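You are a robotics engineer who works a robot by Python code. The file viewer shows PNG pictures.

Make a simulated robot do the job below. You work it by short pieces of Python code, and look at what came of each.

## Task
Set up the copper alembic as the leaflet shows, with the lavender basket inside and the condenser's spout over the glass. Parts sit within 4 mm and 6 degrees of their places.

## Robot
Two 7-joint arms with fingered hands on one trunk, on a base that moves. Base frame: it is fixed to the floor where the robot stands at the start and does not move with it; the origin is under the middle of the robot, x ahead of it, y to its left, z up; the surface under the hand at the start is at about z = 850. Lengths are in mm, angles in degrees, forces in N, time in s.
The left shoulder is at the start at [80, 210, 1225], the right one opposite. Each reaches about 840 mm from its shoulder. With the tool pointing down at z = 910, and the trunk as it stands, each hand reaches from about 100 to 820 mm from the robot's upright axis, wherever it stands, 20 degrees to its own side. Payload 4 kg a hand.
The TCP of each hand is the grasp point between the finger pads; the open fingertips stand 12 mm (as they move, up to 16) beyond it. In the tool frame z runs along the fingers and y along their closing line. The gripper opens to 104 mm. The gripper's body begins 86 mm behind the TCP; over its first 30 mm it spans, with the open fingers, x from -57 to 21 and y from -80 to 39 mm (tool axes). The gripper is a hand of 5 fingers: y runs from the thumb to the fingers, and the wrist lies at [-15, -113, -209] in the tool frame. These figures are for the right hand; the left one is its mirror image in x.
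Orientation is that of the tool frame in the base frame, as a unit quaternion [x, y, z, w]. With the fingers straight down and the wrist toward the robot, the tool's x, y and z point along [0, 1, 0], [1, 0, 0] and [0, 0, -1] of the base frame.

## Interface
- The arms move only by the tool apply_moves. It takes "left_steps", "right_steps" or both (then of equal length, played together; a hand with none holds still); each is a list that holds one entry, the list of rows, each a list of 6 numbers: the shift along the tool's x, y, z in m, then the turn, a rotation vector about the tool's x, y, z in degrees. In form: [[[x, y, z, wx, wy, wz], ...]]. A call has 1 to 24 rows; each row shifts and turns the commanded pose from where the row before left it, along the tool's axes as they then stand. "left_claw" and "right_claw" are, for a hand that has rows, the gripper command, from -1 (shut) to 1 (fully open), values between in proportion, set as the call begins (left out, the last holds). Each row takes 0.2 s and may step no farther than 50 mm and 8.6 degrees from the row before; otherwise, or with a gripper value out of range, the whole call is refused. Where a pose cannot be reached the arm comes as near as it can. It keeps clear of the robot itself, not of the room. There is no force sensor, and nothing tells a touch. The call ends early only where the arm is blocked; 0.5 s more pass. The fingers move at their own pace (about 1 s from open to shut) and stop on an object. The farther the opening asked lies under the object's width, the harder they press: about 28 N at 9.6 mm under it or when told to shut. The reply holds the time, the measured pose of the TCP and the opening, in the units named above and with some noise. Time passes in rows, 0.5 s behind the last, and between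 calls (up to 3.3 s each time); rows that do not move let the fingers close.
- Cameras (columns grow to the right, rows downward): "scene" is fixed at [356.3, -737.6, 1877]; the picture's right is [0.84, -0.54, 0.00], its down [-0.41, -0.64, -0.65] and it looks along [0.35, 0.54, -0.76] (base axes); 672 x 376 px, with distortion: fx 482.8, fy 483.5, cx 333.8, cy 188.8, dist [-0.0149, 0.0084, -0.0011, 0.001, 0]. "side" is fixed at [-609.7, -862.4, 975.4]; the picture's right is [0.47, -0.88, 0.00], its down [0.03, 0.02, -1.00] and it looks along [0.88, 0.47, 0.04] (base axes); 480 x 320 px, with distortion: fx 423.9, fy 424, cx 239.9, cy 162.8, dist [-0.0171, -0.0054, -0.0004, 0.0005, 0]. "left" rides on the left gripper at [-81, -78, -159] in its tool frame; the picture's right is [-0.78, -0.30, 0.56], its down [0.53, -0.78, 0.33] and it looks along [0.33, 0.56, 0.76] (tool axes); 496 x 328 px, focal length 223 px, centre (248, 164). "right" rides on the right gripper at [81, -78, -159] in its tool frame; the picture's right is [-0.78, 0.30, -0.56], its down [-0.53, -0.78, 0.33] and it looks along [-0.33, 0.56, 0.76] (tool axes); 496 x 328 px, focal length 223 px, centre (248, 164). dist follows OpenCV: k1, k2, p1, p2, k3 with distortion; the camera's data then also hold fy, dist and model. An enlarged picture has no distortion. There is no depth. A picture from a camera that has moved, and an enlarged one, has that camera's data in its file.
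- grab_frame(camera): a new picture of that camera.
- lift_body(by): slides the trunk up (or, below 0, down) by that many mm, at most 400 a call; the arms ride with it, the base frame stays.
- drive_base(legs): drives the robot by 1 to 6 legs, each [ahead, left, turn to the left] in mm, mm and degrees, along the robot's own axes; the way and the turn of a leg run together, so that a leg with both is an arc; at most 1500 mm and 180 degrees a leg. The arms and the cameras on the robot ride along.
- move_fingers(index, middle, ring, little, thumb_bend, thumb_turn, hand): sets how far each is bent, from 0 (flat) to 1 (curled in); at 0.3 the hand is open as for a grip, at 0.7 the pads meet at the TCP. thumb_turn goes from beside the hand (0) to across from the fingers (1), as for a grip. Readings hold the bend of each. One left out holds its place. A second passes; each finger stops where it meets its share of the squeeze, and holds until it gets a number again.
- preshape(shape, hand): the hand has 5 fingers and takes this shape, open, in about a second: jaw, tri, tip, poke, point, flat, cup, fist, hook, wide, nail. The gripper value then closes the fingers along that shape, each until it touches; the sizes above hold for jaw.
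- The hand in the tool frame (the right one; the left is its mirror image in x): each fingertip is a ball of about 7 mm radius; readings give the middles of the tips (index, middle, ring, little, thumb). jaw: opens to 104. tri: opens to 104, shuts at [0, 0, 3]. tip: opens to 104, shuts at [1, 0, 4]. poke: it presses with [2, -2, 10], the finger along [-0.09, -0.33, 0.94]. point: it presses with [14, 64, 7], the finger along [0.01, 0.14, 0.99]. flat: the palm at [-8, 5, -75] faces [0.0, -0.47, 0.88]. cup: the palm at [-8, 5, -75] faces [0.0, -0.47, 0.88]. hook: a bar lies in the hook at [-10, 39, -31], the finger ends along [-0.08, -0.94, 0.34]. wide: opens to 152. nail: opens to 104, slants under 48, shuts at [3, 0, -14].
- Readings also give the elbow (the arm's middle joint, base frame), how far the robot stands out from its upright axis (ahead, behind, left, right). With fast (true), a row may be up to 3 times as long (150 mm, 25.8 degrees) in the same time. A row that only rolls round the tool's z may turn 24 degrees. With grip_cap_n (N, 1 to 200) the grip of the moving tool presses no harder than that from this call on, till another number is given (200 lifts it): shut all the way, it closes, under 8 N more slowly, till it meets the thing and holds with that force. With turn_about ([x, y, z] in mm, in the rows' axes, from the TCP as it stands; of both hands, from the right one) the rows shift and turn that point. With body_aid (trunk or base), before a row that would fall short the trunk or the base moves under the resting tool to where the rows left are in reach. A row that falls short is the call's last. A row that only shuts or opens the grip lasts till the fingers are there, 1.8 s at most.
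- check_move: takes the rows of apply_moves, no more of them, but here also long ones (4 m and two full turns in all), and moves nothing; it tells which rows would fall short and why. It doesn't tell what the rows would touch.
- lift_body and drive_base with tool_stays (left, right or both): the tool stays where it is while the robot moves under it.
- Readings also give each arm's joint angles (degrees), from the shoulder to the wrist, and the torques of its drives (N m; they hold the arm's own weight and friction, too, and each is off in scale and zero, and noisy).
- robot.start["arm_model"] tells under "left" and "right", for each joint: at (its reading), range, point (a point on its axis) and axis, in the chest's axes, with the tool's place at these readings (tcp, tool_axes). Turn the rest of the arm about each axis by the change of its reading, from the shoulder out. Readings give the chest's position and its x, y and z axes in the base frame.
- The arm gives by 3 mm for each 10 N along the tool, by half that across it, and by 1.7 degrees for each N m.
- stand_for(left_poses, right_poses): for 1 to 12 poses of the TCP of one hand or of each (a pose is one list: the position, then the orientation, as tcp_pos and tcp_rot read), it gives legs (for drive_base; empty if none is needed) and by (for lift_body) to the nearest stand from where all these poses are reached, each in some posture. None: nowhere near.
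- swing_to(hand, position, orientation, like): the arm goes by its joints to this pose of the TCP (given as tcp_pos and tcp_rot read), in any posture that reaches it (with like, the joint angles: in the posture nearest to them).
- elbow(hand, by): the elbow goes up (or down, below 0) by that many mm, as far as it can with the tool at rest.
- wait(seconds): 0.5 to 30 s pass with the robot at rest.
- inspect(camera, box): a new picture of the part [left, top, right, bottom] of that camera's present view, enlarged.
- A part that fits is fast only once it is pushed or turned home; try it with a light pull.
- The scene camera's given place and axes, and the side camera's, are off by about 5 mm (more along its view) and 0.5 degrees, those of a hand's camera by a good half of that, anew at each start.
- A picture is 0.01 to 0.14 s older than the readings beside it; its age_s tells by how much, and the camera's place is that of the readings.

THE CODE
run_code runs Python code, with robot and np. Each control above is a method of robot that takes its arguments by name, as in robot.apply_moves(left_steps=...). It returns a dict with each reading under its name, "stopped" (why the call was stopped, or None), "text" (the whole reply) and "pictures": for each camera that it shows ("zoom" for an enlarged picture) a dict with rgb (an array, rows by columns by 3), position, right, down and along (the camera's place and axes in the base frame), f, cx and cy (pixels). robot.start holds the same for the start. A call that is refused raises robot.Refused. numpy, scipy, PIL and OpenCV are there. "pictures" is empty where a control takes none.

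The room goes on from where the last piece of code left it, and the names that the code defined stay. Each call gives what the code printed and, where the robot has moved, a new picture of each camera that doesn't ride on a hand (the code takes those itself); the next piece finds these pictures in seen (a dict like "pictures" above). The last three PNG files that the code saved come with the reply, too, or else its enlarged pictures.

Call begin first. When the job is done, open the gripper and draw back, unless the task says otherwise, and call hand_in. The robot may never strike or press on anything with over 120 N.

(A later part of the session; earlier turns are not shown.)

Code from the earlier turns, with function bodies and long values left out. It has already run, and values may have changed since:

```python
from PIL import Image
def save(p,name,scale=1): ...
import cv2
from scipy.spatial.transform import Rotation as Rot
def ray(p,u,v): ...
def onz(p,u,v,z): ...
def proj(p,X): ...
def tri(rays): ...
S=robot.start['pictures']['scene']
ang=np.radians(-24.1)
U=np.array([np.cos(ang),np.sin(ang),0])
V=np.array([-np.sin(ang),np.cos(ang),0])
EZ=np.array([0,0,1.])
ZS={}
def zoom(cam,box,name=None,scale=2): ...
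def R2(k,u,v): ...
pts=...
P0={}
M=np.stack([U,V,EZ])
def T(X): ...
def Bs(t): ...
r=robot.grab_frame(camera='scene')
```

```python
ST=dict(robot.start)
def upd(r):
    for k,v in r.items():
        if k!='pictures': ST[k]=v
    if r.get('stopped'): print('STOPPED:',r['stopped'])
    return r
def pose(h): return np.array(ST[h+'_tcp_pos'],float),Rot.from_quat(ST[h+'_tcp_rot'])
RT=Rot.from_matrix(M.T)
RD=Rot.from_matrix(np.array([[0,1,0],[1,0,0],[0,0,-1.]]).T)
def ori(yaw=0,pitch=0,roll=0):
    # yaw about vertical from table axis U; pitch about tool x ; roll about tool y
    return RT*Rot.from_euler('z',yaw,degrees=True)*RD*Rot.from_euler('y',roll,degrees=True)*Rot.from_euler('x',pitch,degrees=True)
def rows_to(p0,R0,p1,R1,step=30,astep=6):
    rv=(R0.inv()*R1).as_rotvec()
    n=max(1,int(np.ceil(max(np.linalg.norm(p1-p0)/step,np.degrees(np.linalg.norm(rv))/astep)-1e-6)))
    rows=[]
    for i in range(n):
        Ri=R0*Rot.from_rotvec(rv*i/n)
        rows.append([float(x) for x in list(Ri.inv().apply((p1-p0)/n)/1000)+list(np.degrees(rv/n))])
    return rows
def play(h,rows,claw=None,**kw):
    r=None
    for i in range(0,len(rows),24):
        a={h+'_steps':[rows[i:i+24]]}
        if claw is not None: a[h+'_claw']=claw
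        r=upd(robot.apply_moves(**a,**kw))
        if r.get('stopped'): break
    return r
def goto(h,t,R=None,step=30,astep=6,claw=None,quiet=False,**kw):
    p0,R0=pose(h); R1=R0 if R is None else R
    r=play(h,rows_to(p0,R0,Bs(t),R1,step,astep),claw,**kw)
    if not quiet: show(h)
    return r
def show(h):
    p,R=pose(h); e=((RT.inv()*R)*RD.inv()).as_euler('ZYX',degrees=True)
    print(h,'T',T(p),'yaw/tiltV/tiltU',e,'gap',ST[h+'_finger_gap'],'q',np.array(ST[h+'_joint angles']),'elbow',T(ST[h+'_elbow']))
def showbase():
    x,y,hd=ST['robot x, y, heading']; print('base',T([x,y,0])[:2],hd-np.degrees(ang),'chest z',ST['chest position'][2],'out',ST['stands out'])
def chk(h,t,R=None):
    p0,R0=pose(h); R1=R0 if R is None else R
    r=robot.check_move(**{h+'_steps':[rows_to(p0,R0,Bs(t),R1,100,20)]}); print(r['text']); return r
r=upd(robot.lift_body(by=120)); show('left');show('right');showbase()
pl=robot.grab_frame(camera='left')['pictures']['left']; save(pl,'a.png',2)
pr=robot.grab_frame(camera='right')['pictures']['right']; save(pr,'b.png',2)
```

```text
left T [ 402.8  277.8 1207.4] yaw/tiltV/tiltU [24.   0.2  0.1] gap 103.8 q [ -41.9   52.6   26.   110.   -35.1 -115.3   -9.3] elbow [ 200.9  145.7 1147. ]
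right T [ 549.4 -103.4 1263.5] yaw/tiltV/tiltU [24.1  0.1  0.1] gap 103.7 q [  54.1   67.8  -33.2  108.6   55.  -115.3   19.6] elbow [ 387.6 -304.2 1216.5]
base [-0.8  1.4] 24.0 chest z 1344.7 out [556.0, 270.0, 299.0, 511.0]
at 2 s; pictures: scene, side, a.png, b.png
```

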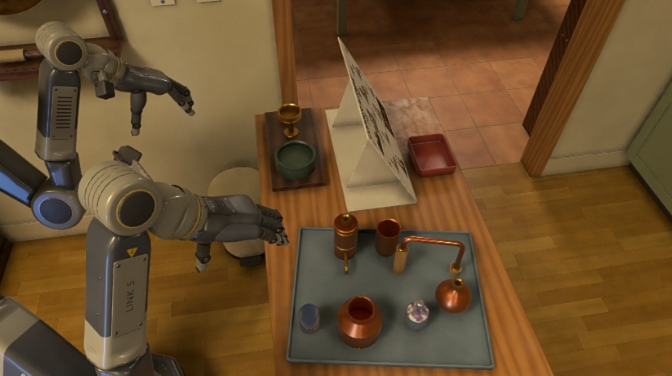

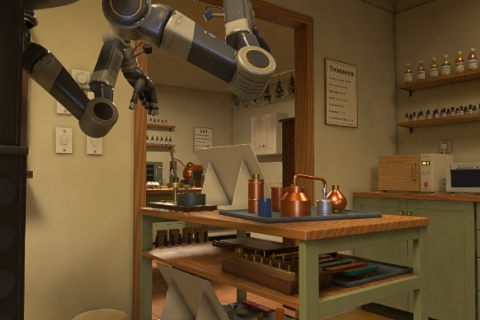

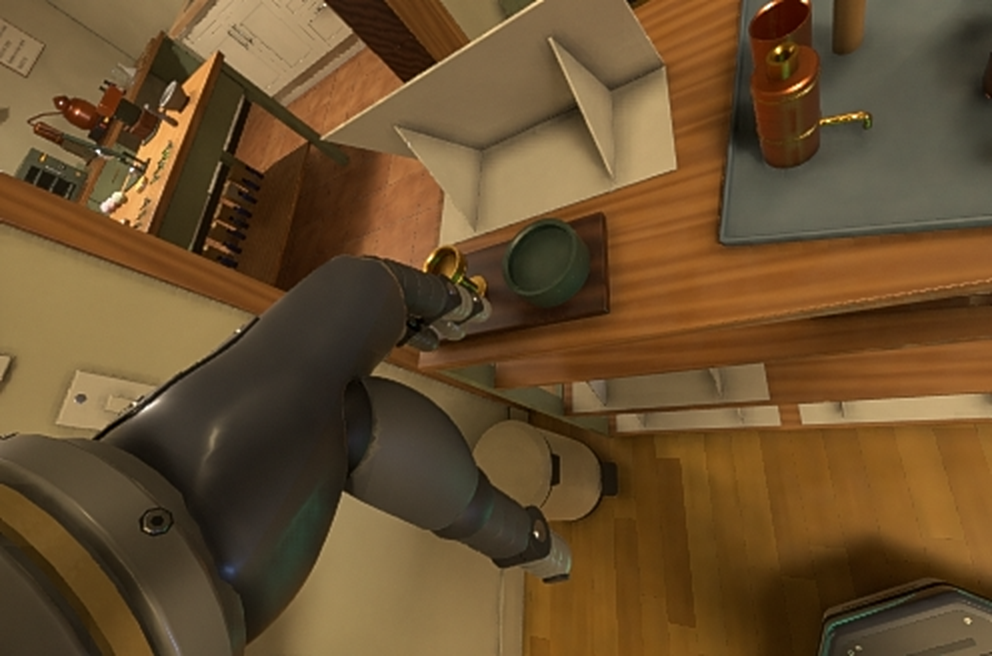

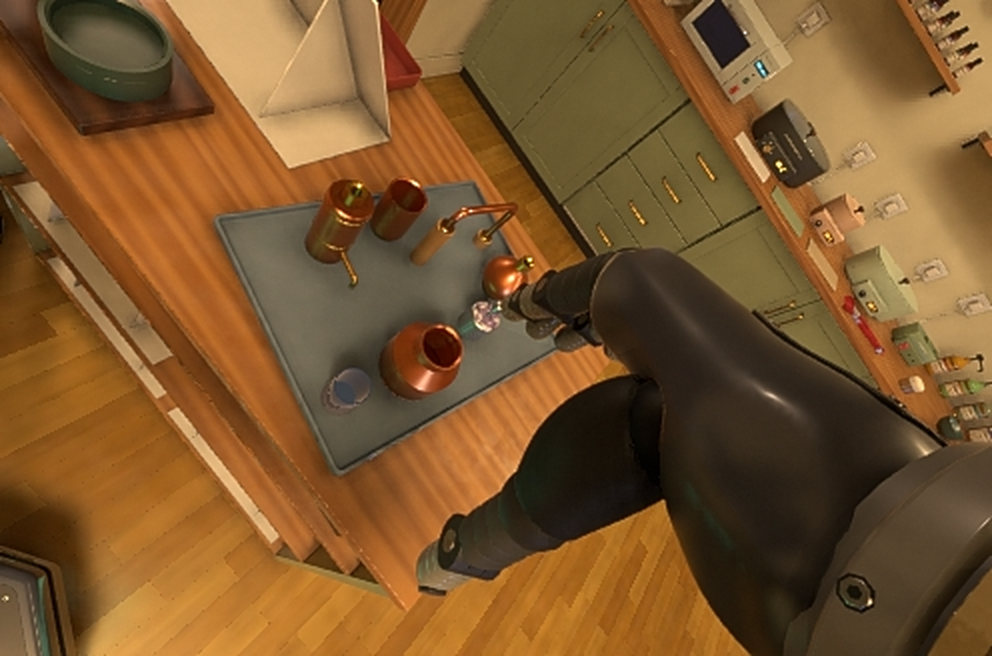

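```python
for uv in [(930,578),(835,612),(820,635)]:
    print([onz(pl,uv[0]/2,uv[1]/2,z) for z in (150,300)])
AM=robot.start['arm_model']
def fk(h,q):
    m=AM[h]; R=Rot.identity(); t=np.zeros(3); pts=[]
    for i in range(7):
        a=np.array(m['axis'][i]);a=a/np.linalg.norm(a);p=np.array(m['point'][i])
        pts.append(R.apply(p)+t)
        Ri=Rot.from_rotvec(a*np.radians(q[i]-m['at'][i]))
        t=R.apply(p-Ri.apply(p))+t; R=R*Ri
    return R.apply(m['tcp'])+t, R*Rot.from_matrix(np.array(m['tool_axes']).T), np.array(pts)
for h in ('left','right'):
    p,R,pts=fk(h,np.zeros(7)); print(h,p,R.as_matrix().T,pts)
from scipy.optimize import least_squares
def ik(h,pc,Rc,q0,w=0.02):
    rg=np.array(AM[h]['range']); q0=np.clip(np.array(q0,float),rg[:,0]+1,rg[:,1]-1)
    def f(q):
        p,R,_=fk(h,q); return np.r_[p-pc,np.degrees((R*Rc.inv()).as_rotvec())*3,w*(q-q0)]
    s=least_squares(f,q0,bounds=(rg[:,0],rg[:,1])); return s.x,np.linalg.norm(s.fun[:6])
def to_chest(t,R,bu,bv,hd,cz):
    Rb=Rot.from_euler('z',hd,degrees=True)
    return Rb.inv().apply(np.array(t,float)-[bu,bv,cz]), Rb.inv()*RT.inv()*R
p,R=pose('right')
r=robot.check_move(right_steps=[rows_to(p,R,np.array([330,-380,1060.]),Rot.from_euler('z',-20,degrees=True)*R,100,20)]); print(r['text'])
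```

```text
[array([260. , -90.9, 150. ]), array([277.4, -78.8, 300. ])]
[array([254.5,  82.3, 150. ]), array([272.6,  73. , 300. ])]
[array([228.1, 129.3, 150. ]), array([249.4, 114.3, 300. ])]
left [  43.9  195.4 -835.4] [[ 0.   1.  -0. ]
 [ 0.8 -0.  -0.6]
 [-0.6 -0.  -0.8]] [[  76.8  211.6   70. ]
 [  77.   211.5   -0. ]
 [  77.2  211.4  -89.9]
 [  57.7  211.1 -300. ]
 [  78.   211.  -395.9]
 [  78.6  210.7 -599.9]
 [  78.8  210.6 -669.9]]
right [  43.6 -194.6 -834.9] [[ 0.   1.  -0. ]
 [ 0.8 -0.  -0.6]
 [-0.6 -0.  -0.8]] [[  76.8 -208.4   70.6]
 [  77.  -208.5    0.6]
 [  77.1 -208.6  -89.3]
 [  57.6 -208.9 -299.4]
 [  77.8 -209.  -395.4]
 [  78.4 -209.3 -599.4]
 [  78.5 -209.4 -669.4]]
every row is in reach
right fingertips at the last pose, as now bent (base frame): [[386.0, -393.0, 1059.0], [381.0, -409.0, 1058.0], [375.0, -425.0, 1062.0], [368.0, -438.0, 1081.0], [274.0, -358.0, 1060.0]]
at 2 s; pictures: scene, side
```

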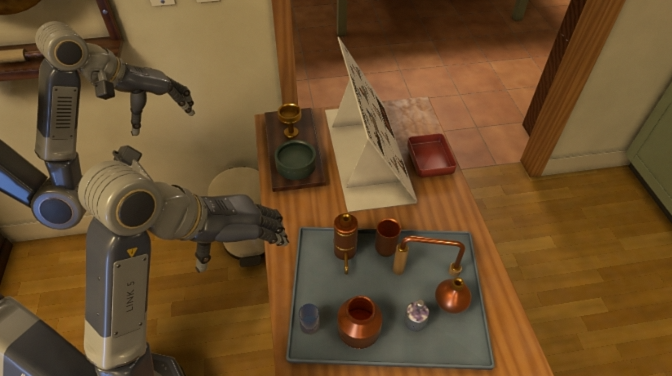

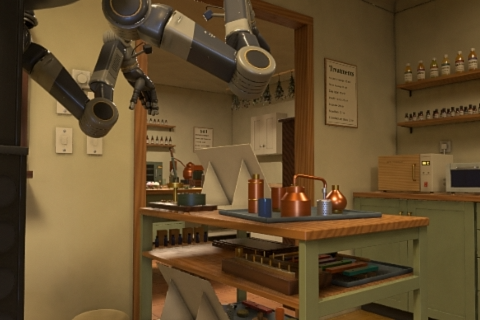

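```python
def fkb(h,q):
    p,R,pts=fk(h,q); C=Rot.from_matrix(np.array(ST['chest axes']).T); c=np.array(ST['chest position'])
    return C.apply(p)+c, C*R, C.apply(pts)+c
p,R=pose('right')
play('right',rows_to(p,R,np.array([300,-400,1060.]),Rot.from_euler('z',-25,degrees=True)*R,40,7)); show('right')
qh=[20,0,0,30,0,0,0]
for q in (qh,[20,-15,0,40,0,0,0]):
    p,R,pts=fkb('right',q); print(p,R.as_quat(),pts[3],pts[5])
```

```text
right T [ 433.  -244.6 1062.6] yaw/tiltV/tiltU [-0.9 -0.3  0.2] gap 103.8 q [ 107.8    2.5  -52.2  133.8   20.2 -101.1  -20. ] elbow [ 142.8 -162.7 1044.3]
[ 305.8 -275.8  574.7] [ 0.8  0.6 -0.  -0. ] [  61.4 -202.5 1045.9] [ 218.8 -259.9  796.1]
[ 194.  -235.1  569.6] [ 0.8  0.6 -0.1 -0.1] [ -10.9 -176.2 1061.2] [ 125.4 -226.   797.8]
at 5 s; pictures: scene, side
```

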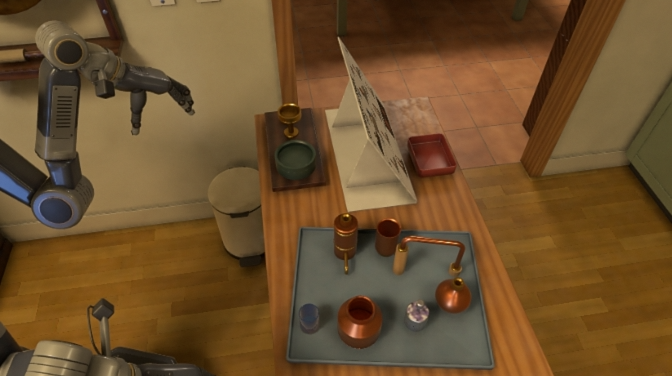

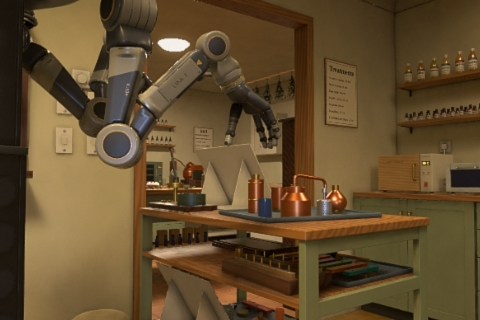

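```python
p,R=pose('right')
rows=rows_to(p,R,np.array([220,-380,800.]),R,40,7)
print(robot.check_move(right_steps=[rows])['text'])
play('right',rows); show('right')
p,R=pose('right')
rows=rows_to(p,R,np.array([130,-270,590.]),Rot.from_euler('z',25,degrees=True)*R,40,7)
print(robot.check_move(right_steps=[rows])['text'])
```

```text
every row is in reach
right fingertips at the last pose, as now bent (base frame): [[277.0, -397.0, 796.0], [271.0, -413.0, 795.0], [264.0, -429.0, 799.0], [256.0, -441.0, 818.0], [169.0, -353.0, 797.0]]
right T [ 356.6 -257.2  800.8] yaw/tiltV/tiltU [-0.8 -0.2  0.1] gap 103.8 q [ 85.9 -27.   -3.9  98.2  36.3 -55.4 -74.6] elbow [  87.5  -22.3 1086.1]
every row is in reach
right fingertips at the last pose, as now bent (base frame): [[189.0, -262.0, 586.0], [190.0, -279.0, 585.0], [190.0, -296.0, 589.0], [188.0, -311.0, 608.0], [72.0, -268.0, 587.0]]
at 6 s; pictures: scene, side
```

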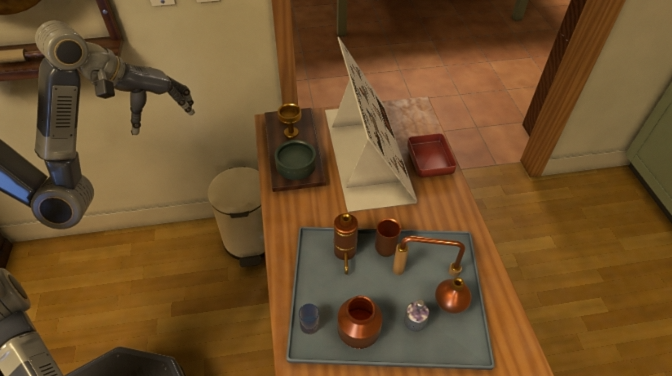

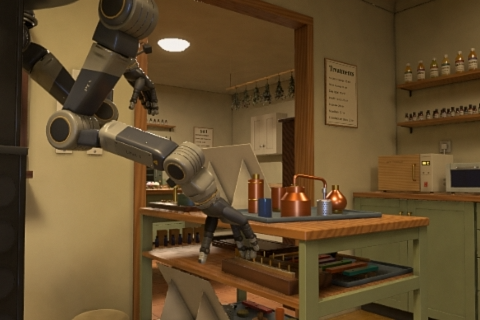

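```python
play('right',rows); show('right')
upd(robot.lift_body(by=60))
def drive_to(u,v,hd=0,**kw):
    x,y,h0=ST['robot x, y, heading']; cur=T([x,y,0]); h0=h0-np.degrees(ang)
    legs=[]
    d=np.array([u,v,0])-cur
    if abs(hd-h0)>0.7:
        legs.append([0,0,float(hd-h0)]); h0=hd
    dd=Rot.from_euler('z',-h0,degrees=True).apply(d)
    if np.linalg.norm(dd)>3: legs.append([float(dd[0]),float(dd[1]),0])
    r=upd(robot.drive_base(legs=legs,**kw)); showbase(); return r
drive_to(200,200,0); show('left'); show('right')
pl=robot.grab_frame(camera='left')['pictures']['left']; save(pl,'a.png',2)
```

```text
right T [ 230.9 -191.1  587. ] yaw/tiltV/tiltU [23.9 -0.2  0.1] gap 103.8 q [  76.3  -10.7   26.6   36.7   55.2  -52.9 -147.3] elbow [ 120.3  -96.1 1053.7]
base [202.8 198.6] 0.40000000000000213 chest z 1404.5 out [558.0, 270.0, 302.0, 333.0]
left T [ 683.1  290.8 1267.4] yaw/tiltV/tiltU [ 0.1  0.3 -0.1] gap 103.8 q [ -41.9   52.6   26.2  109.7  -35.1 -115.1   -9.3] elbow [ 441.7  248.1 1211.9]
right T [334.  -70.  648.4] yaw/tiltV/tiltU [-0.1 -0.   0.3] gap 103.8 q [  77.6  -10.9   25.8   37.2   54.4  -53.1 -146.9] elbow [ 275.6   61.1 1115.4]
at 13 s; pictures: scene, side, a.png
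```

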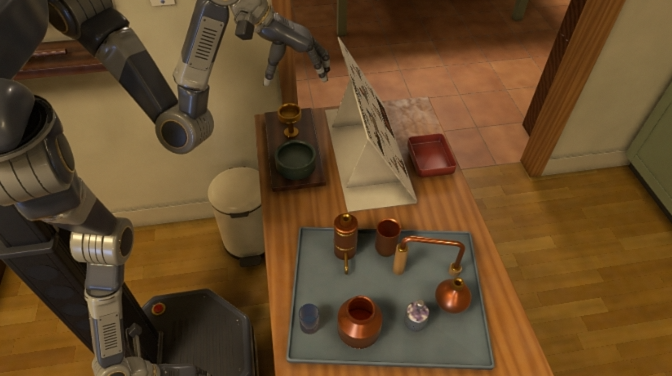

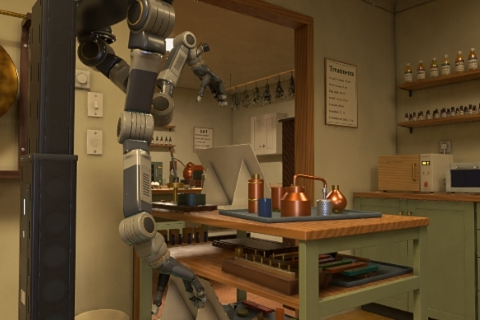

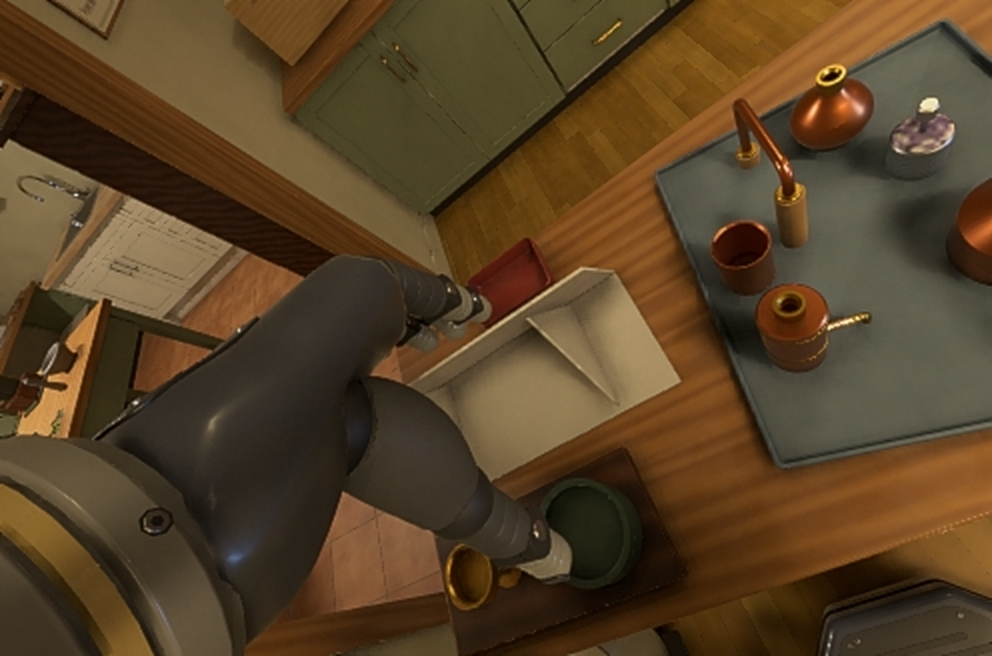

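```python
r=upd(robot.preshape(shape='tri',hand='left')); print(ST['left_fingertips'],ST['left_bend'])
VIEWS=[]
def snap(cam='left',n=2):
    # mosaic of n x n enlarged tiles as one picture
    W,H=(496,328)
    tiles=[[robot.inspect(camera=cam,box=[W*i//n,H*j//n,W*(i+1)//n,H*(j+1)//n])['pictures']['zoom'] for i in range(n)] for j in range(n)]
    p=dict(tiles[0][0]); p['rgb']=np.vstack([np.hstack([t['rgb'] for t in row]) for row in tiles])
    fl=[t for row in tiles for t in row]
    for k in ('position','right','down','along'): p[k]=np.mean([t[k] for t in fl],0)
    p['cam']=cam; p['tcp']=pose(cam); p['tiles']=[{k:v for k,v in t.items() if k!='rgb'} for t in fl]
    return p
chk('left',[620,500,1130],ori(0))
goto('left',[620,500,1130],ori(0))
p=snap(); VIEWS.append(p); save(p,'a.png')
np.set_printoptions(precision=4)
for t in p['tiles']: print(t)
np.set_printoptions(precision=1)
```

```text
[[-9.1, 57.7, 3.1], [9.8, 58.8, 4.6], [24.7, -7.8, -51.7], [36.1, -8.9, -56.7], [0.8, -59.4, 2.0]] [0.31, 0.3, 0.92, 0.93, 0.3, 0.97]
every row is in reach
left fingertips at the last pose, as now bent (base frame): [[819.0, 173.0, 1128.0], [827.0, 189.0, 1127.0], [773.0, 231.0, 1182.0], [776.0, 242.0, 1188.0], [715.0, 230.0, 1129.0]]
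left T [ 617.7  500.8 1130.7] yaw/tiltV/tiltU [0.  0.1 0.1] gap 102.0 q [ -33.3   33.    71.4  122.5   -7.  -104.3  -46.7] elbow [ 404.7  305.5 1153.3]
{'position': array([ 663.3,  162.7, 1289.9]), 'right': array([-0.5887, -0.5866, -0.5563]), 'down': array([-0.4908,  0.8062, -0.3305]), 'along': array([ 0.6423,  0.0784, -0.7624]), 'f': 446.0, 'cx': 496.0, 'cy': 328.0, 'age_s': 0.122}
{'position': array([ 663.3,  162.7, 1289.9]), 'right': array([-0.5887, -0.5866, -0.5563]), 'down': array([-0.4908,  0.8062, -0.3305]), 'along': array([ 0.6423,  0.0784, -0.7624]), 'f': 446.0, 'cx': 0.0, 'cy': 328.0, 'age_s': 0.122}
{'position': array([ 663.3,  162.7, 1289.9]), 'right': array([-0.5887, -0.5866, -0.5563]), 'down': array([-0.4908,  0.8062, -0.3305]), 'along': array([ 0.6423,  0.0784, -0.7624]), 'f': 446.0, 'cx': 496.0, 'cy': 0.0, 'age_s': 0.122}
{'position': array([ 663.3,  162.7, 1289.9]), 'right': array([-0.5887, -0.5866, -0.5563]), 'down': array([-0.4908,  0.8062, -0.3305]), 'along': array([ 0.6423,  0.0784, -0.7624]), 'f': 446.0, 'cx': 0.0, 'cy': 0.0, 'age_s': 0.122}
at 17 s; pictures: scene, side, a.png
```

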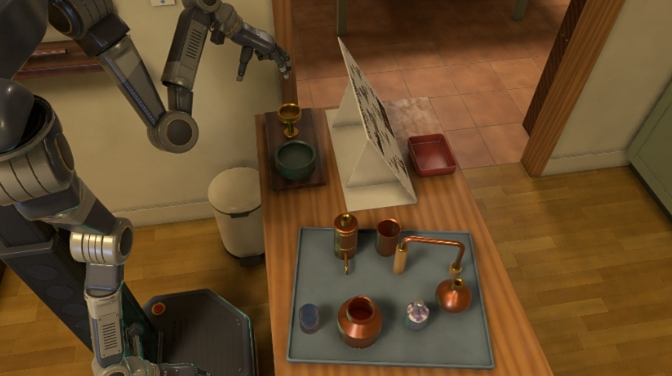

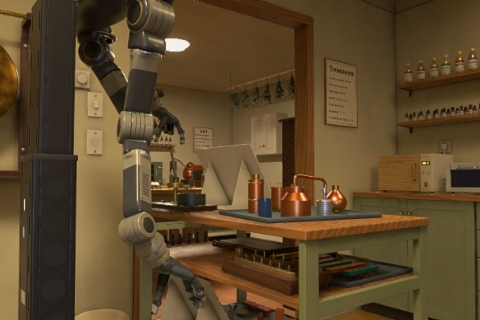

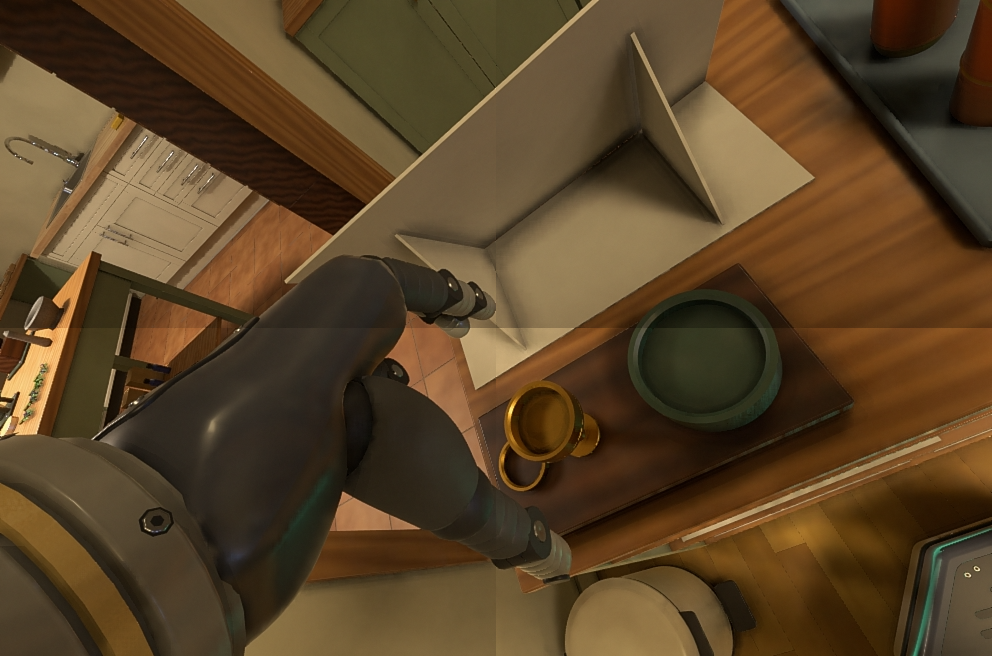

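```python
L=[]
for i in range(6):
    upd(robot.wait(seconds=0.5)); p,R=pose('left'); c=robot.grab_frame(camera='left')['pictures']['left']
    e=((RT.inv()*R)*RD.inv()).as_euler('ZYX',degrees=True)
    L.append(np.r_[T(p),e,T(c['position']),np.degrees(c['along'])])
np.set_printoptions(precision=2); print(np.array(L)); print(np.std(L,0)); np.set_printoptions(precision=1)
for t,R in [([640,620,1060],ori(0)),([650,560,1080],ori(35)),([600,520,1060],ori(-35)),([620,430,1060],ori(-70))]:
    chk('left',t,R)
```

```text
[[ 617.57  500.72 1130.8     0.02    0.1     0.06  539.    419.23 1289.9    36.8     4.51  -43.68]
 [ 617.7   500.67 1130.8     0.02    0.1     0.06  539.    419.23 1290.     36.8     4.5   -43.68]
 [ 617.7   500.67 1130.8     0.02    0.1     0.06  539.    419.23 1290.     36.8     4.5   -43.68]
 [ 617.7   500.67 1130.8     0.02    0.1     0.06  539.    419.23 1290.     36.8     4.5   -43.68]
 [ 617.7   500.67 1130.8     0.02    0.1     0.06  539.    419.23 1290.     36.8     4.5   -43.68]
 [ 617.7   500.67 1130.8     0.02    0.1     0.06  539.    419.23 1290.     36.8     4.5   -43.68]]
[0.05 0.02 0.   0.   0.   0.   0.   0.   0.04 0.   0.   0.  ]
every row is in reach
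left fingertips at the last pose, as now bent (base frame): [[888.0, 273.0, 1057.0], [896.0, 289.0, 1056.0], [842.0, 331.0, 1114.0], [846.0, 342.0, 1122.0], [784.0, 330.0, 1058.0]]
every row is in reach
left fingertips at the last pose, as now bent (base frame): [[882.0, 248.0, 1077.0], [880.0, 266.0, 1076.0], [811.0, 269.0, 1134.0], [808.0, 281.0, 1142.0], [764.0, 235.0, 1078.0]]
every row is in reach
left fingertips at the last pose, as now bent (base frame): [[783.0, 176.0, 1057.0], [799.0, 184.0, 1056.0], [779.0, 250.0, 1114.0], [789.0, 256.0, 1122.0], [731.0, 282.0, 1058.0]]
every row is in reach
left fingertips at the last pose, as now bent (base frame): [[730.0, 83.0, 1057.0], [748.0, 80.0, 1056.0], [768.0, 146.0, 1114.0], [780.0, 145.0, 1122.0], [747.0, 200.0, 1058.0]]
at 20 s; pictures: scene, side
```

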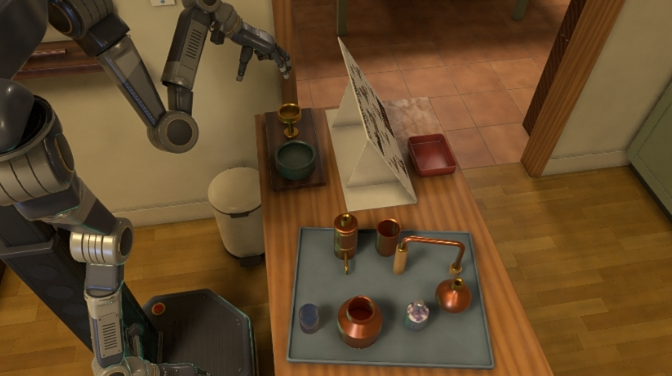

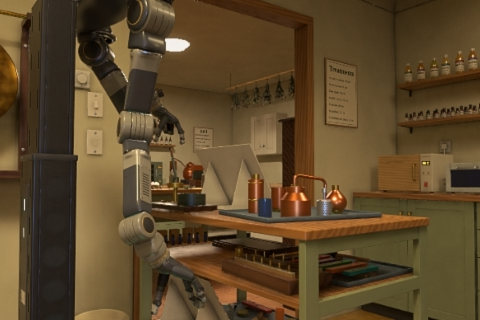

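```python
def sheet(ps,name,cols=2,scale=0.7):
    ims=[cv2.resize(p['rgb'] if isinstance(p,dict) else p,None,fx=scale,fy=scale,interpolation=cv2.INTER_AREA if scale<1 else cv2.INTER_CUBIC) for p in ps]
    h=max(i.shape[0] for i in ims); w=max(i.shape[1] for i in ims)
    rows_=(len(ims)+cols-1)//cols; out=np.zeros((h*rows_,w*cols,3),'uint8')
    for k,i in enumerate(ims): out[(k//cols)*h:(k//cols)*h+i.shape[0],(k%cols)*w:(k%cols)*w+i.shape[1]]=i
    Image.fromarray(out).save(name)
for t,R in [([650,640,1060],ori(0)),([670,580,1080],ori(30)),([620,560,1060],ori(-35)),([640,480,1060],ori(-70))]:
    goto('left',t,R); VIEWS.append(snap(n=3))
sheet(VIEWS[1:],'a.png',2,0.5)
```

```text
left T [ 649.8  640.7 1058.4] yaw/tiltV/tiltU [ 0.   0.2 -0. ] gap 102.0 q [ -2.5  38.7  68.   93.9  -2.2 -93.3 -66.3] elbow [ 463.8  380.9 1167.7]
left T [ 671.3  579.6 1081.8] yaw/tiltV/tiltU [30.1 -0.2 -0.3] gap 102.0 q [-30.8  37.5  74.6 106.1 -22.8 -78.5 -25.5] elbow [ 424.7  297.8 1165.9]
left T [ 619.9  560.2 1059. ] yaw/tiltV/tiltU [-35.3   0.1   0.1] gap 102.0 q [  -3.5   32.7   62.6   97.3    9.2 -113.3  -86.7] elbow [ 434.3  383.  1149.2]
left T [ 640.6  481.8 1060.3] yaw/tiltV/tiltU [-69.7   0.1  -0.2] gap 102.0 q [  26.6   26.3    3.2   88.3   39.3 -115.4  -82. ] elbow [ 385.7  458.5 1128.2]
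at 28 s; pictures: scene, side, a.png
```

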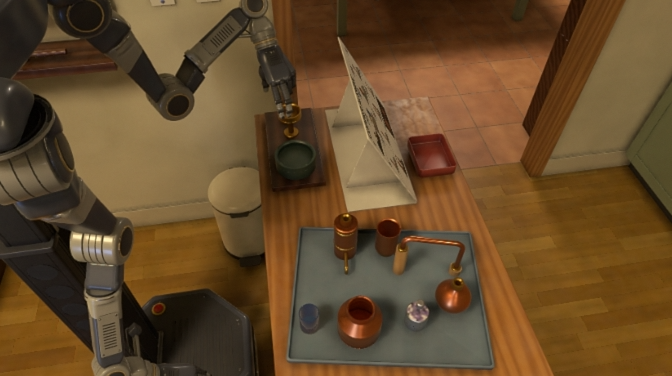

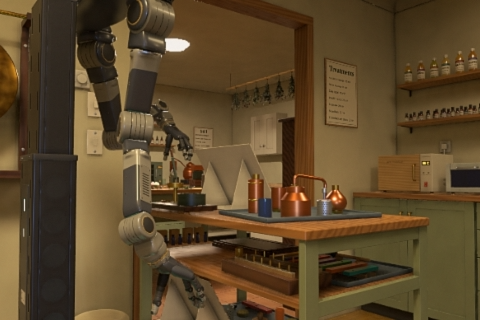

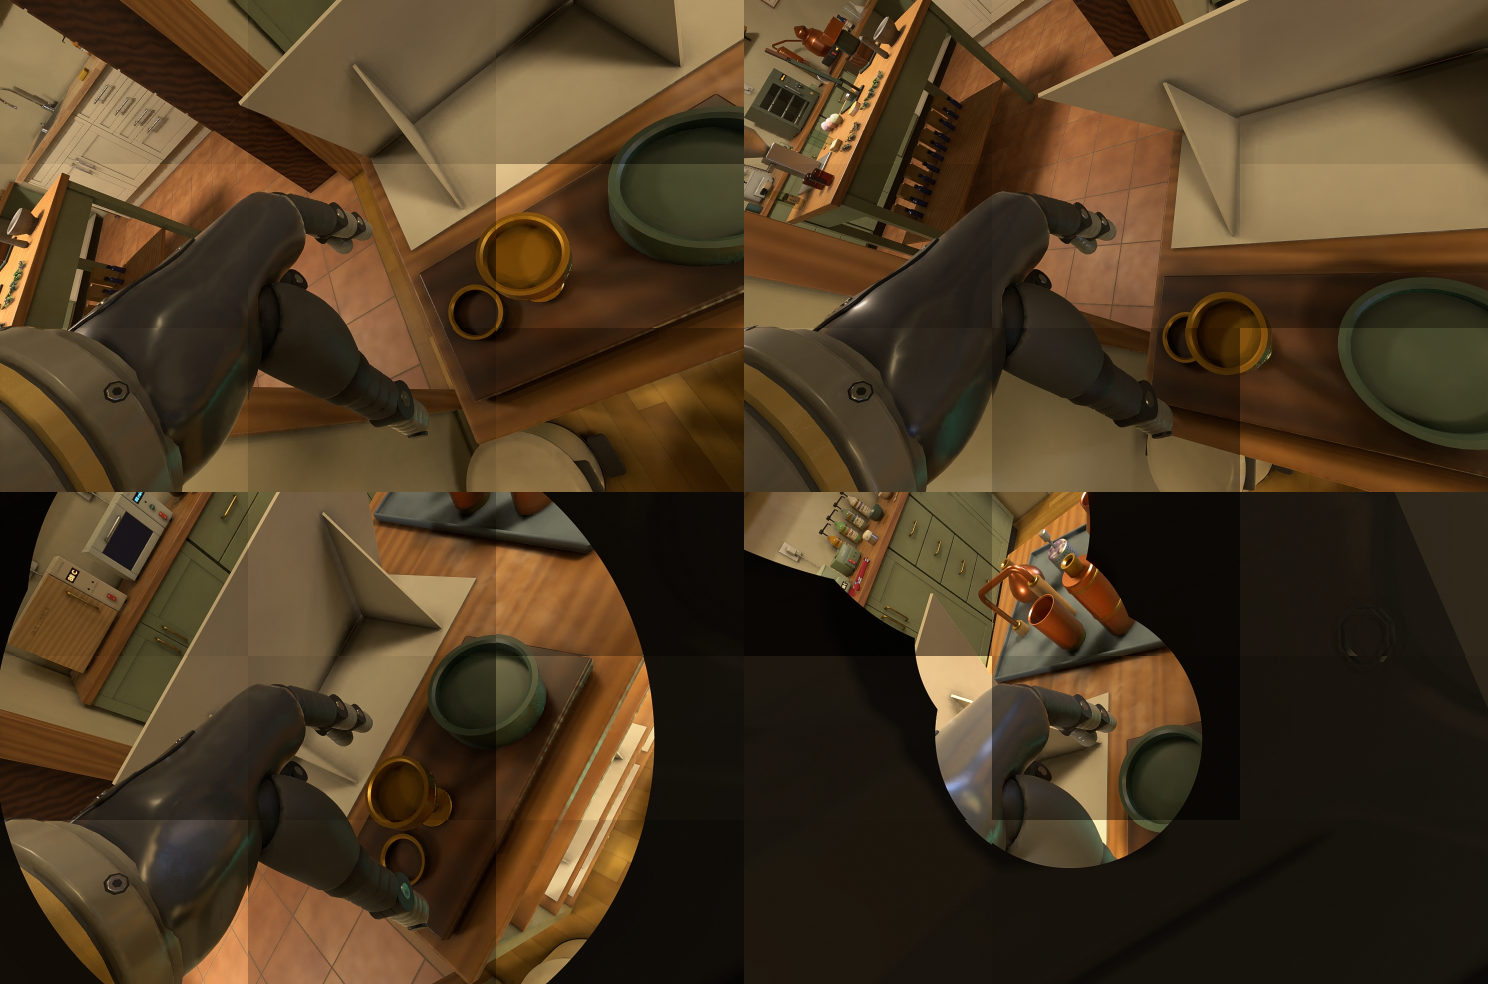

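```python
goto('left',[620,480,1130],ori(0))
def postures(t,R,bu=None,bv=None,hd=None,cz=None,h='left',n=40,seed=0):
    x,y,h0=ST['robot x, y, heading']; cur=T([x,y,0])
    bu=cur[0] if bu is None else bu; bv=cur[1] if bv is None else bv; hd=h0-np.degrees(ang) if hd is None else hd; cz=ST['chest position'][2] if cz is None else cz
    pc,Rc=to_chest(t,R,bu,bv,hd,cz); rg=np.array(AM[h]['range']); rs=np.random.RandomState(seed); out=[]
    for i in range(n):
        q0=rs.uniform(rg[:,0],rg[:,1])*0.8; q0[3]=80
        q,e=ik(h,pc,Rc,q0)
        if e<1.5:
            el=Rot.from_euler('z',hd,degrees=True).apply(fk(h,q)[2][3])+[bu,bv,cz]
            out.append((np.min(np.minimum(q-rg[:,0],rg[:,1]-q)),q,el))
    out.sort(key=lambda a:-a[0]); return out
for m,q,el in postures([620,480,1130],ori(0)): print(round(m),q,el)
```

```text
left T [ 620.7  478.7 1130.4] yaw/tiltV/tiltU [ 0.  -0.4 -0.1] gap 102.0 q [  15.6   12.5    5.9  123.9   11.9 -100.8  -15.6] elbow [ 325.7  417.4 1108.6]
23 [-45.6  61.2  92.6 122.7 -28.6 -91.8 -70.4] [ 450.   209.7 1262.6]
20 [-34.8 103.6 116.3 122.7 133.8  64.4  74.4] [ 506.8  232.5 1485.9]
20 [-43.9  75.1  99.6 122.7 144.1  84.4  97.8] [ 475.6  196.1 1332.5]
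20 [  74.2  104.5 -116.9  122.8 -133.5   39.9 -106.8] [ 337.6  693.3 1489.1]
19 [-33.9 105.3 117.5 122.7 133.4  63.1  73. ] [ 507.4  237.6 1494.6]
18 [-44.5  71.4  97.7 122.7 145.9  86.5 100.8] [ 469.4  197.8 1313.5]
15 [ 35.8  13.8 -17.5 122.7  14.9 -99.7 -10.6] [ 318.2  446.4 1110. ]
15 [  28.4   13.4   -9.4  122.7   13.6 -100.1  -12.3] [ 321.3  437.2 1109.5]
15 [  28.5   13.4   -9.5  122.7   13.6 -100.1  -12.3] [ 321.3  437.4 1109.5]
15 [  25.1   13.3   -5.7  122.7   13.  -100.3  -13.1] [ 322.8  433.3 1109.4]
14 [  18.    13.2    2.1  122.7   11.9 -100.7  -14.7] [ 325.8  425.  1109.3]
14 [ -42.1   35.4   75.8  122.7  -11.4 -100.8  -46. ] [ 392.7  283.  1158.9]
14 [  14.4   13.3    6.1  122.7   11.2 -100.8  -15.5] [ 327.4  420.8 1109.4]
14 [  10.1   13.4   10.8  122.7   10.5 -101.   -16.5] [ 329.3  415.7 1109.6]
14 [   0.9   14.1   21.   122.7    8.8 -101.4  -18.8] [ 333.8  404.3 1110.5]
13 [  -1.5   14.3   23.6  122.7    8.3 -101.5  -19.5] [ 335.1  401.1 1110.8]
13 [ -39.2   30.2   70.4  122.7   -7.4 -101.7  -40.6] [ 380.3  304.6 1143.7]
13 [  -8.5   15.2   31.6  122.7    6.8 -101.8  -21.5] [ 339.2  391.  1112.1]
13 [ -10.2   15.5   33.4  122.7    6.4 -101.8  -22. ] [ 340.2  388.5 1112.5]
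13 [ -36.7   27.2   66.5  122.7   -4.9 -102.   -37.3] [ 372.9  318.4 1135.8]
13 [ -27.8   20.8   54.3  122.7    0.7 -102.3  -29.7] [ 356.4  351.9 1121.5]
13 [ -28.    20.9   54.5  122.7    0.6 -102.3  -29.9] [ 356.7  351.3 1121.7]
11 [-45.6  58.2  91.  122.7 153.1  93.2 112.2] [ 444.2  215.2 1248.9]
0 [-95.  -66.   84.9 122.7  44.5 -69.3  39.1] [ 280.6  685.9 1285.1]
0 [-95.  -66.   84.9 122.7  44.5 -69.3  39.1] [ 280.6  685.9 1285.1]
0 [ -95.   -66.    84.9  122.8 -135.5   69.3 -140.9] [ 280.8  685.9 1285.1]
0 [ -95.   -66.    84.9  122.7 -135.5   69.3 -140.9] [ 280.7  685.9 1285.1]
0 [  45.6   14.9  -28.4  122.7 -163.2   99.   172. ] [ 313.7  459.9 1111.4]
0 [  41.3   14.3  -23.5  122.7 -164.    99.4  170.8] [ 315.8  453.7 1110.7]
0 [  41.6   14.4  -23.9  122.7 -164.    99.3  170.9] [ 315.7  454.1 1110.7]
0 [-18.4 124.  137.1 122.7 132.   45.7  53.5] [ 502.3  323.7 1586.3]
0 [  58.2  124.  -137.1  122.7   28.4  -24.4  109.8] [ 391.4  623.3 1585.5]
at 30 s; pictures: scene, side
```

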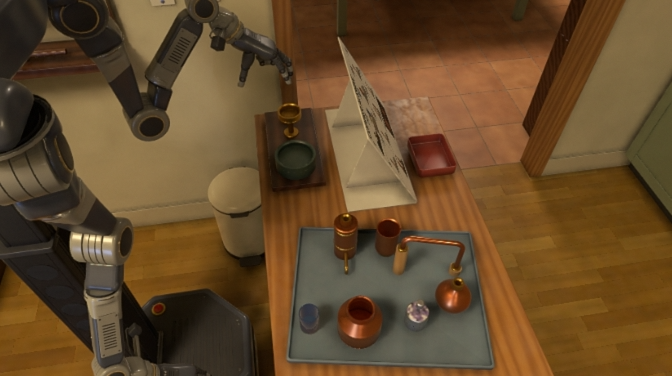

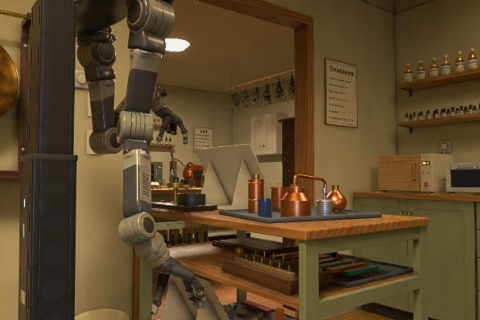

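```python
def cur_base():
    x,y,h0=ST['robot x, y, heading']; cur=T([x,y,0]); return cur[0],cur[1],h0-np.degrees(ang),ST['chest position'][2]
pc,Rc=to_chest([620,480,1130],ori(0),*cur_base())
q=np.array(ST['left_joint angles']); fam=[]
for k in range(14):
    q0=q.copy(); q0[2]-=12; q0[0]+=4; q0[1]+=3
    q,e=ik('left',pc,Rc,q0); fam.append(q); print(k,q,round(e,1),T(fkb('left',q)[2][3]))
```

```text
0 [  22.6   13.2   -2.9  122.7   12.6 -100.5  -13.7] 0.0 [ 326.4  429.1 1109.2]
1 [  30.1   13.4  -11.2  122.7   13.9 -100.1  -11.9] 0.0 [ 323.2  438.1 1109.4]
2 [ 37.7  13.9 -19.6 122.7  15.2 -99.6 -10.1] 0.0 [ 319.9  447.6 1110.1]
3 [ 45.2  14.8 -27.9 122.7  16.6 -99.   -8.1] 0.0 [ 316.5  457.9 1111.1]
4 [ 52.5  16.  -36.3 122.7  18.2 -98.3  -5.9] 0.0 [ 312.7  469.7 1112.9]
5 [ 59.6  17.7 -44.5 122.7  20.1 -97.5  -3.3] 0.0 [ 308.5  483.5 1115.6]
6 [ 66.2  20.2 -52.6 122.7  22.2 -96.3  -0.3] 0.0 [ 303.8  499.9 1119.9]
7 [ 72.   23.4 -60.  122.7  24.6 -94.8   3.2] 0.0 [ 298.7  519.  1126.2]
8 [ 76.5  27.3 -66.5 122.7  27.3 -92.9   7.2] 0.0 [ 293.6  540.3 1135.2]
9 [ 79.9  31.6 -71.9 122.7  29.9 -90.7  11.2] 0.0 [ 289.1  562.  1146.7]
10 [ 82.1  36.  -76.3 122.7  32.4 -88.3  15.1] 0.0 [ 285.4  582.8 1160. ]
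11 [ 83.6  40.4 -79.9 122.7  34.7 -85.8  18.9] 0.0 [ 282.7  602.1 1174.7]
12 [ 84.6  44.7 -83.  122.7  36.7 -83.3  22.4] 0.0 [ 281.   619.4 1190.3]
13 [ 85.1  48.8 -85.6 122.7  38.5 -80.8  25.7] 0.0 [ 280.1  634.9 1206.5]
at 30 s; pictures: none, as the robot has not moved
```

```python
r=upd(robot.swing_to(hand='left',position=[float(x) for x in Bs([620,480,1130])],orientation=[float(x) for x in ori(0).as_quat()],like=[float(x) for x in fam[13]])); show('left')
VIEWS=VIEWS[:4]
n0=len(VIEWS)
for t,R in [([660,480,1060],ori(-60)),([680,430,1030],ori(-10)),([700,260,1130],ori(-10)),([760,120,1130],ori(-35))]:
    goto('left',t,R); VIEWS.append(snap(n=3))
sheet(VIEWS[n0:],'a.png',2,0.5)
```

```text
left T [ 620.7  479.5 1130.3] yaw/tiltV/tiltU [ 0.  -0.1 -0.1] gap 102.0 q [ 86.6  46.6 -84.4 123.7  38.1 -82.1  23.4] elbow [ 272.9  623.8 1195.3]
left T [ 657.7  481.6 1059. ] yaw/tiltV/tiltU [-59.9  -0.1  -0.2] gap 102.0 q [ 75.9  54.9 -82.9  89.   84.1 -72.2 -54.1] elbow [ 319.1  646.  1228.8]
left T [ 682.3  429.1 1030.3] yaw/tiltV/tiltU [-10.2   0.3   0.3] gap 102.0 q [ 75.1  37.3 -89.7 104.1  29.4 -65.5  14. ] elbow [ 306.6  589.5 1164.8]
left T [ 698.9  260.2 1130.1] yaw/tiltV/tiltU [-9.7 -0.2  0.4] gap 102.0 q [ 29.2  49.  -70.5 105.4  23.5 -89.   44.2] elbow [ 462.9  532.7 1203.2]
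left T [ 760.7  118.3 1132.6] yaw/tiltV/tiltU [-35.2  -0.3  -0.1] gap 102.0 q [  5.7  61.8 -64.6  75.8  40.3 -70.3  24.6] elbow [ 542.   451.  1256.8]
at 42 s; pictures: scene, side, a.png
```

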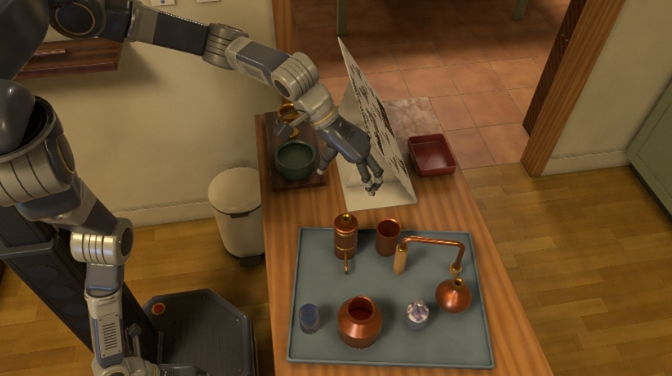

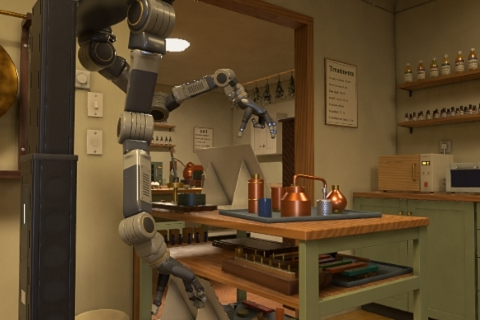

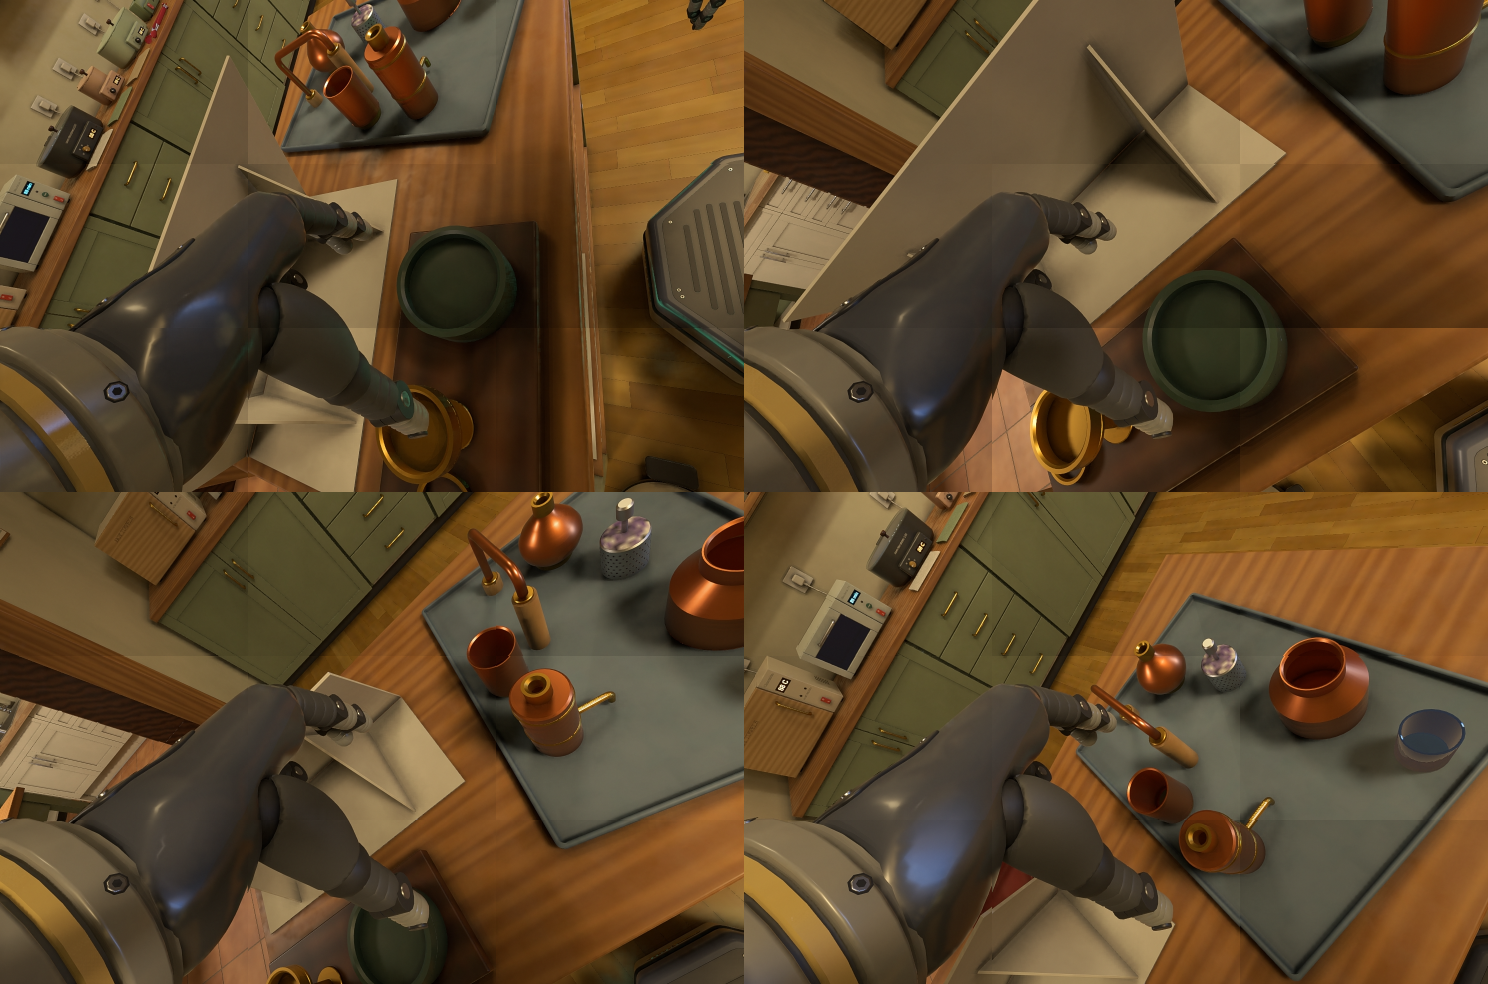

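```python
goto('left',[720,150,1150],ori(-20))
drive_to(232,-80,0); show('left')
n0=len(VIEWS)
for t,R in [([700,-30,1070],ori(-10)),([820,-20,1090],ori(-30)),([880,90,1090],ori(-10)),([880,70,1090],ori(-70))]:
    goto('left',t,R); VIEWS.append(snap(n=3))
sheet(VIEWS[n0:],'a.png',2,0.5)
```

```text
left T [ 719.5  150.2 1149.2] yaw/tiltV/tiltU [-20.    0.4  -0.1] gap 102.0 q [  9.4  59.4 -66.3  90.3  30.6 -84.6  44.7] elbow [ 530.9  466.4 1244.1]
base [223.1 -82. ] -0.29999999999999716 chest z 1404.4 out [595.0, 270.0, 336.0, 334.0]
left T [ 745.4 -131.9 1149.5] yaw/tiltV/tiltU [-20.5   0.   -0.1] gap 102.0 q [  9.6  59.3 -66.3  90.6  30.4 -84.3  44.6] elbow [ 556.4  188.9 1245.3]
left T [ 699.2  -30.1 1071.8] yaw/tiltV/tiltU [-9.9 -0.2 -0.3] gap 102.0 q [ 34.9  40.3 -81.1 106.1  14.7 -82.3  46.8] elbow [ 457.5  253.3 1173.7]
left T [ 822.7  -22.1 1089.6] yaw/tiltV/tiltU [-30.    0.4   0.1] gap 102.0 q [ 27.   57.5 -70.3  78.1  45.3 -63.9  13.6] elbow [ 524.   256.4 1238.3]
left T [ 879.1   93.3 1087. ] yaw/tiltV/tiltU [-10.4  -0.   -0.4] gap 102.0 q [ 32.3  58.8 -65.9  69.1  40.7 -62.7  19.3] elbow [ 512.   279.9 1243. ]
left T [ 880.2   71.  1089.8] yaw/tiltV/tiltU [-69.6   0.4   0.2] gap 102.0 q [ 22.2  68.4 -58.   38.4  84.6 -73.1 -64.5] elbow [ 556.8  250.1 1282.9]
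at 54 s; pictures: scene, side, a.png
```

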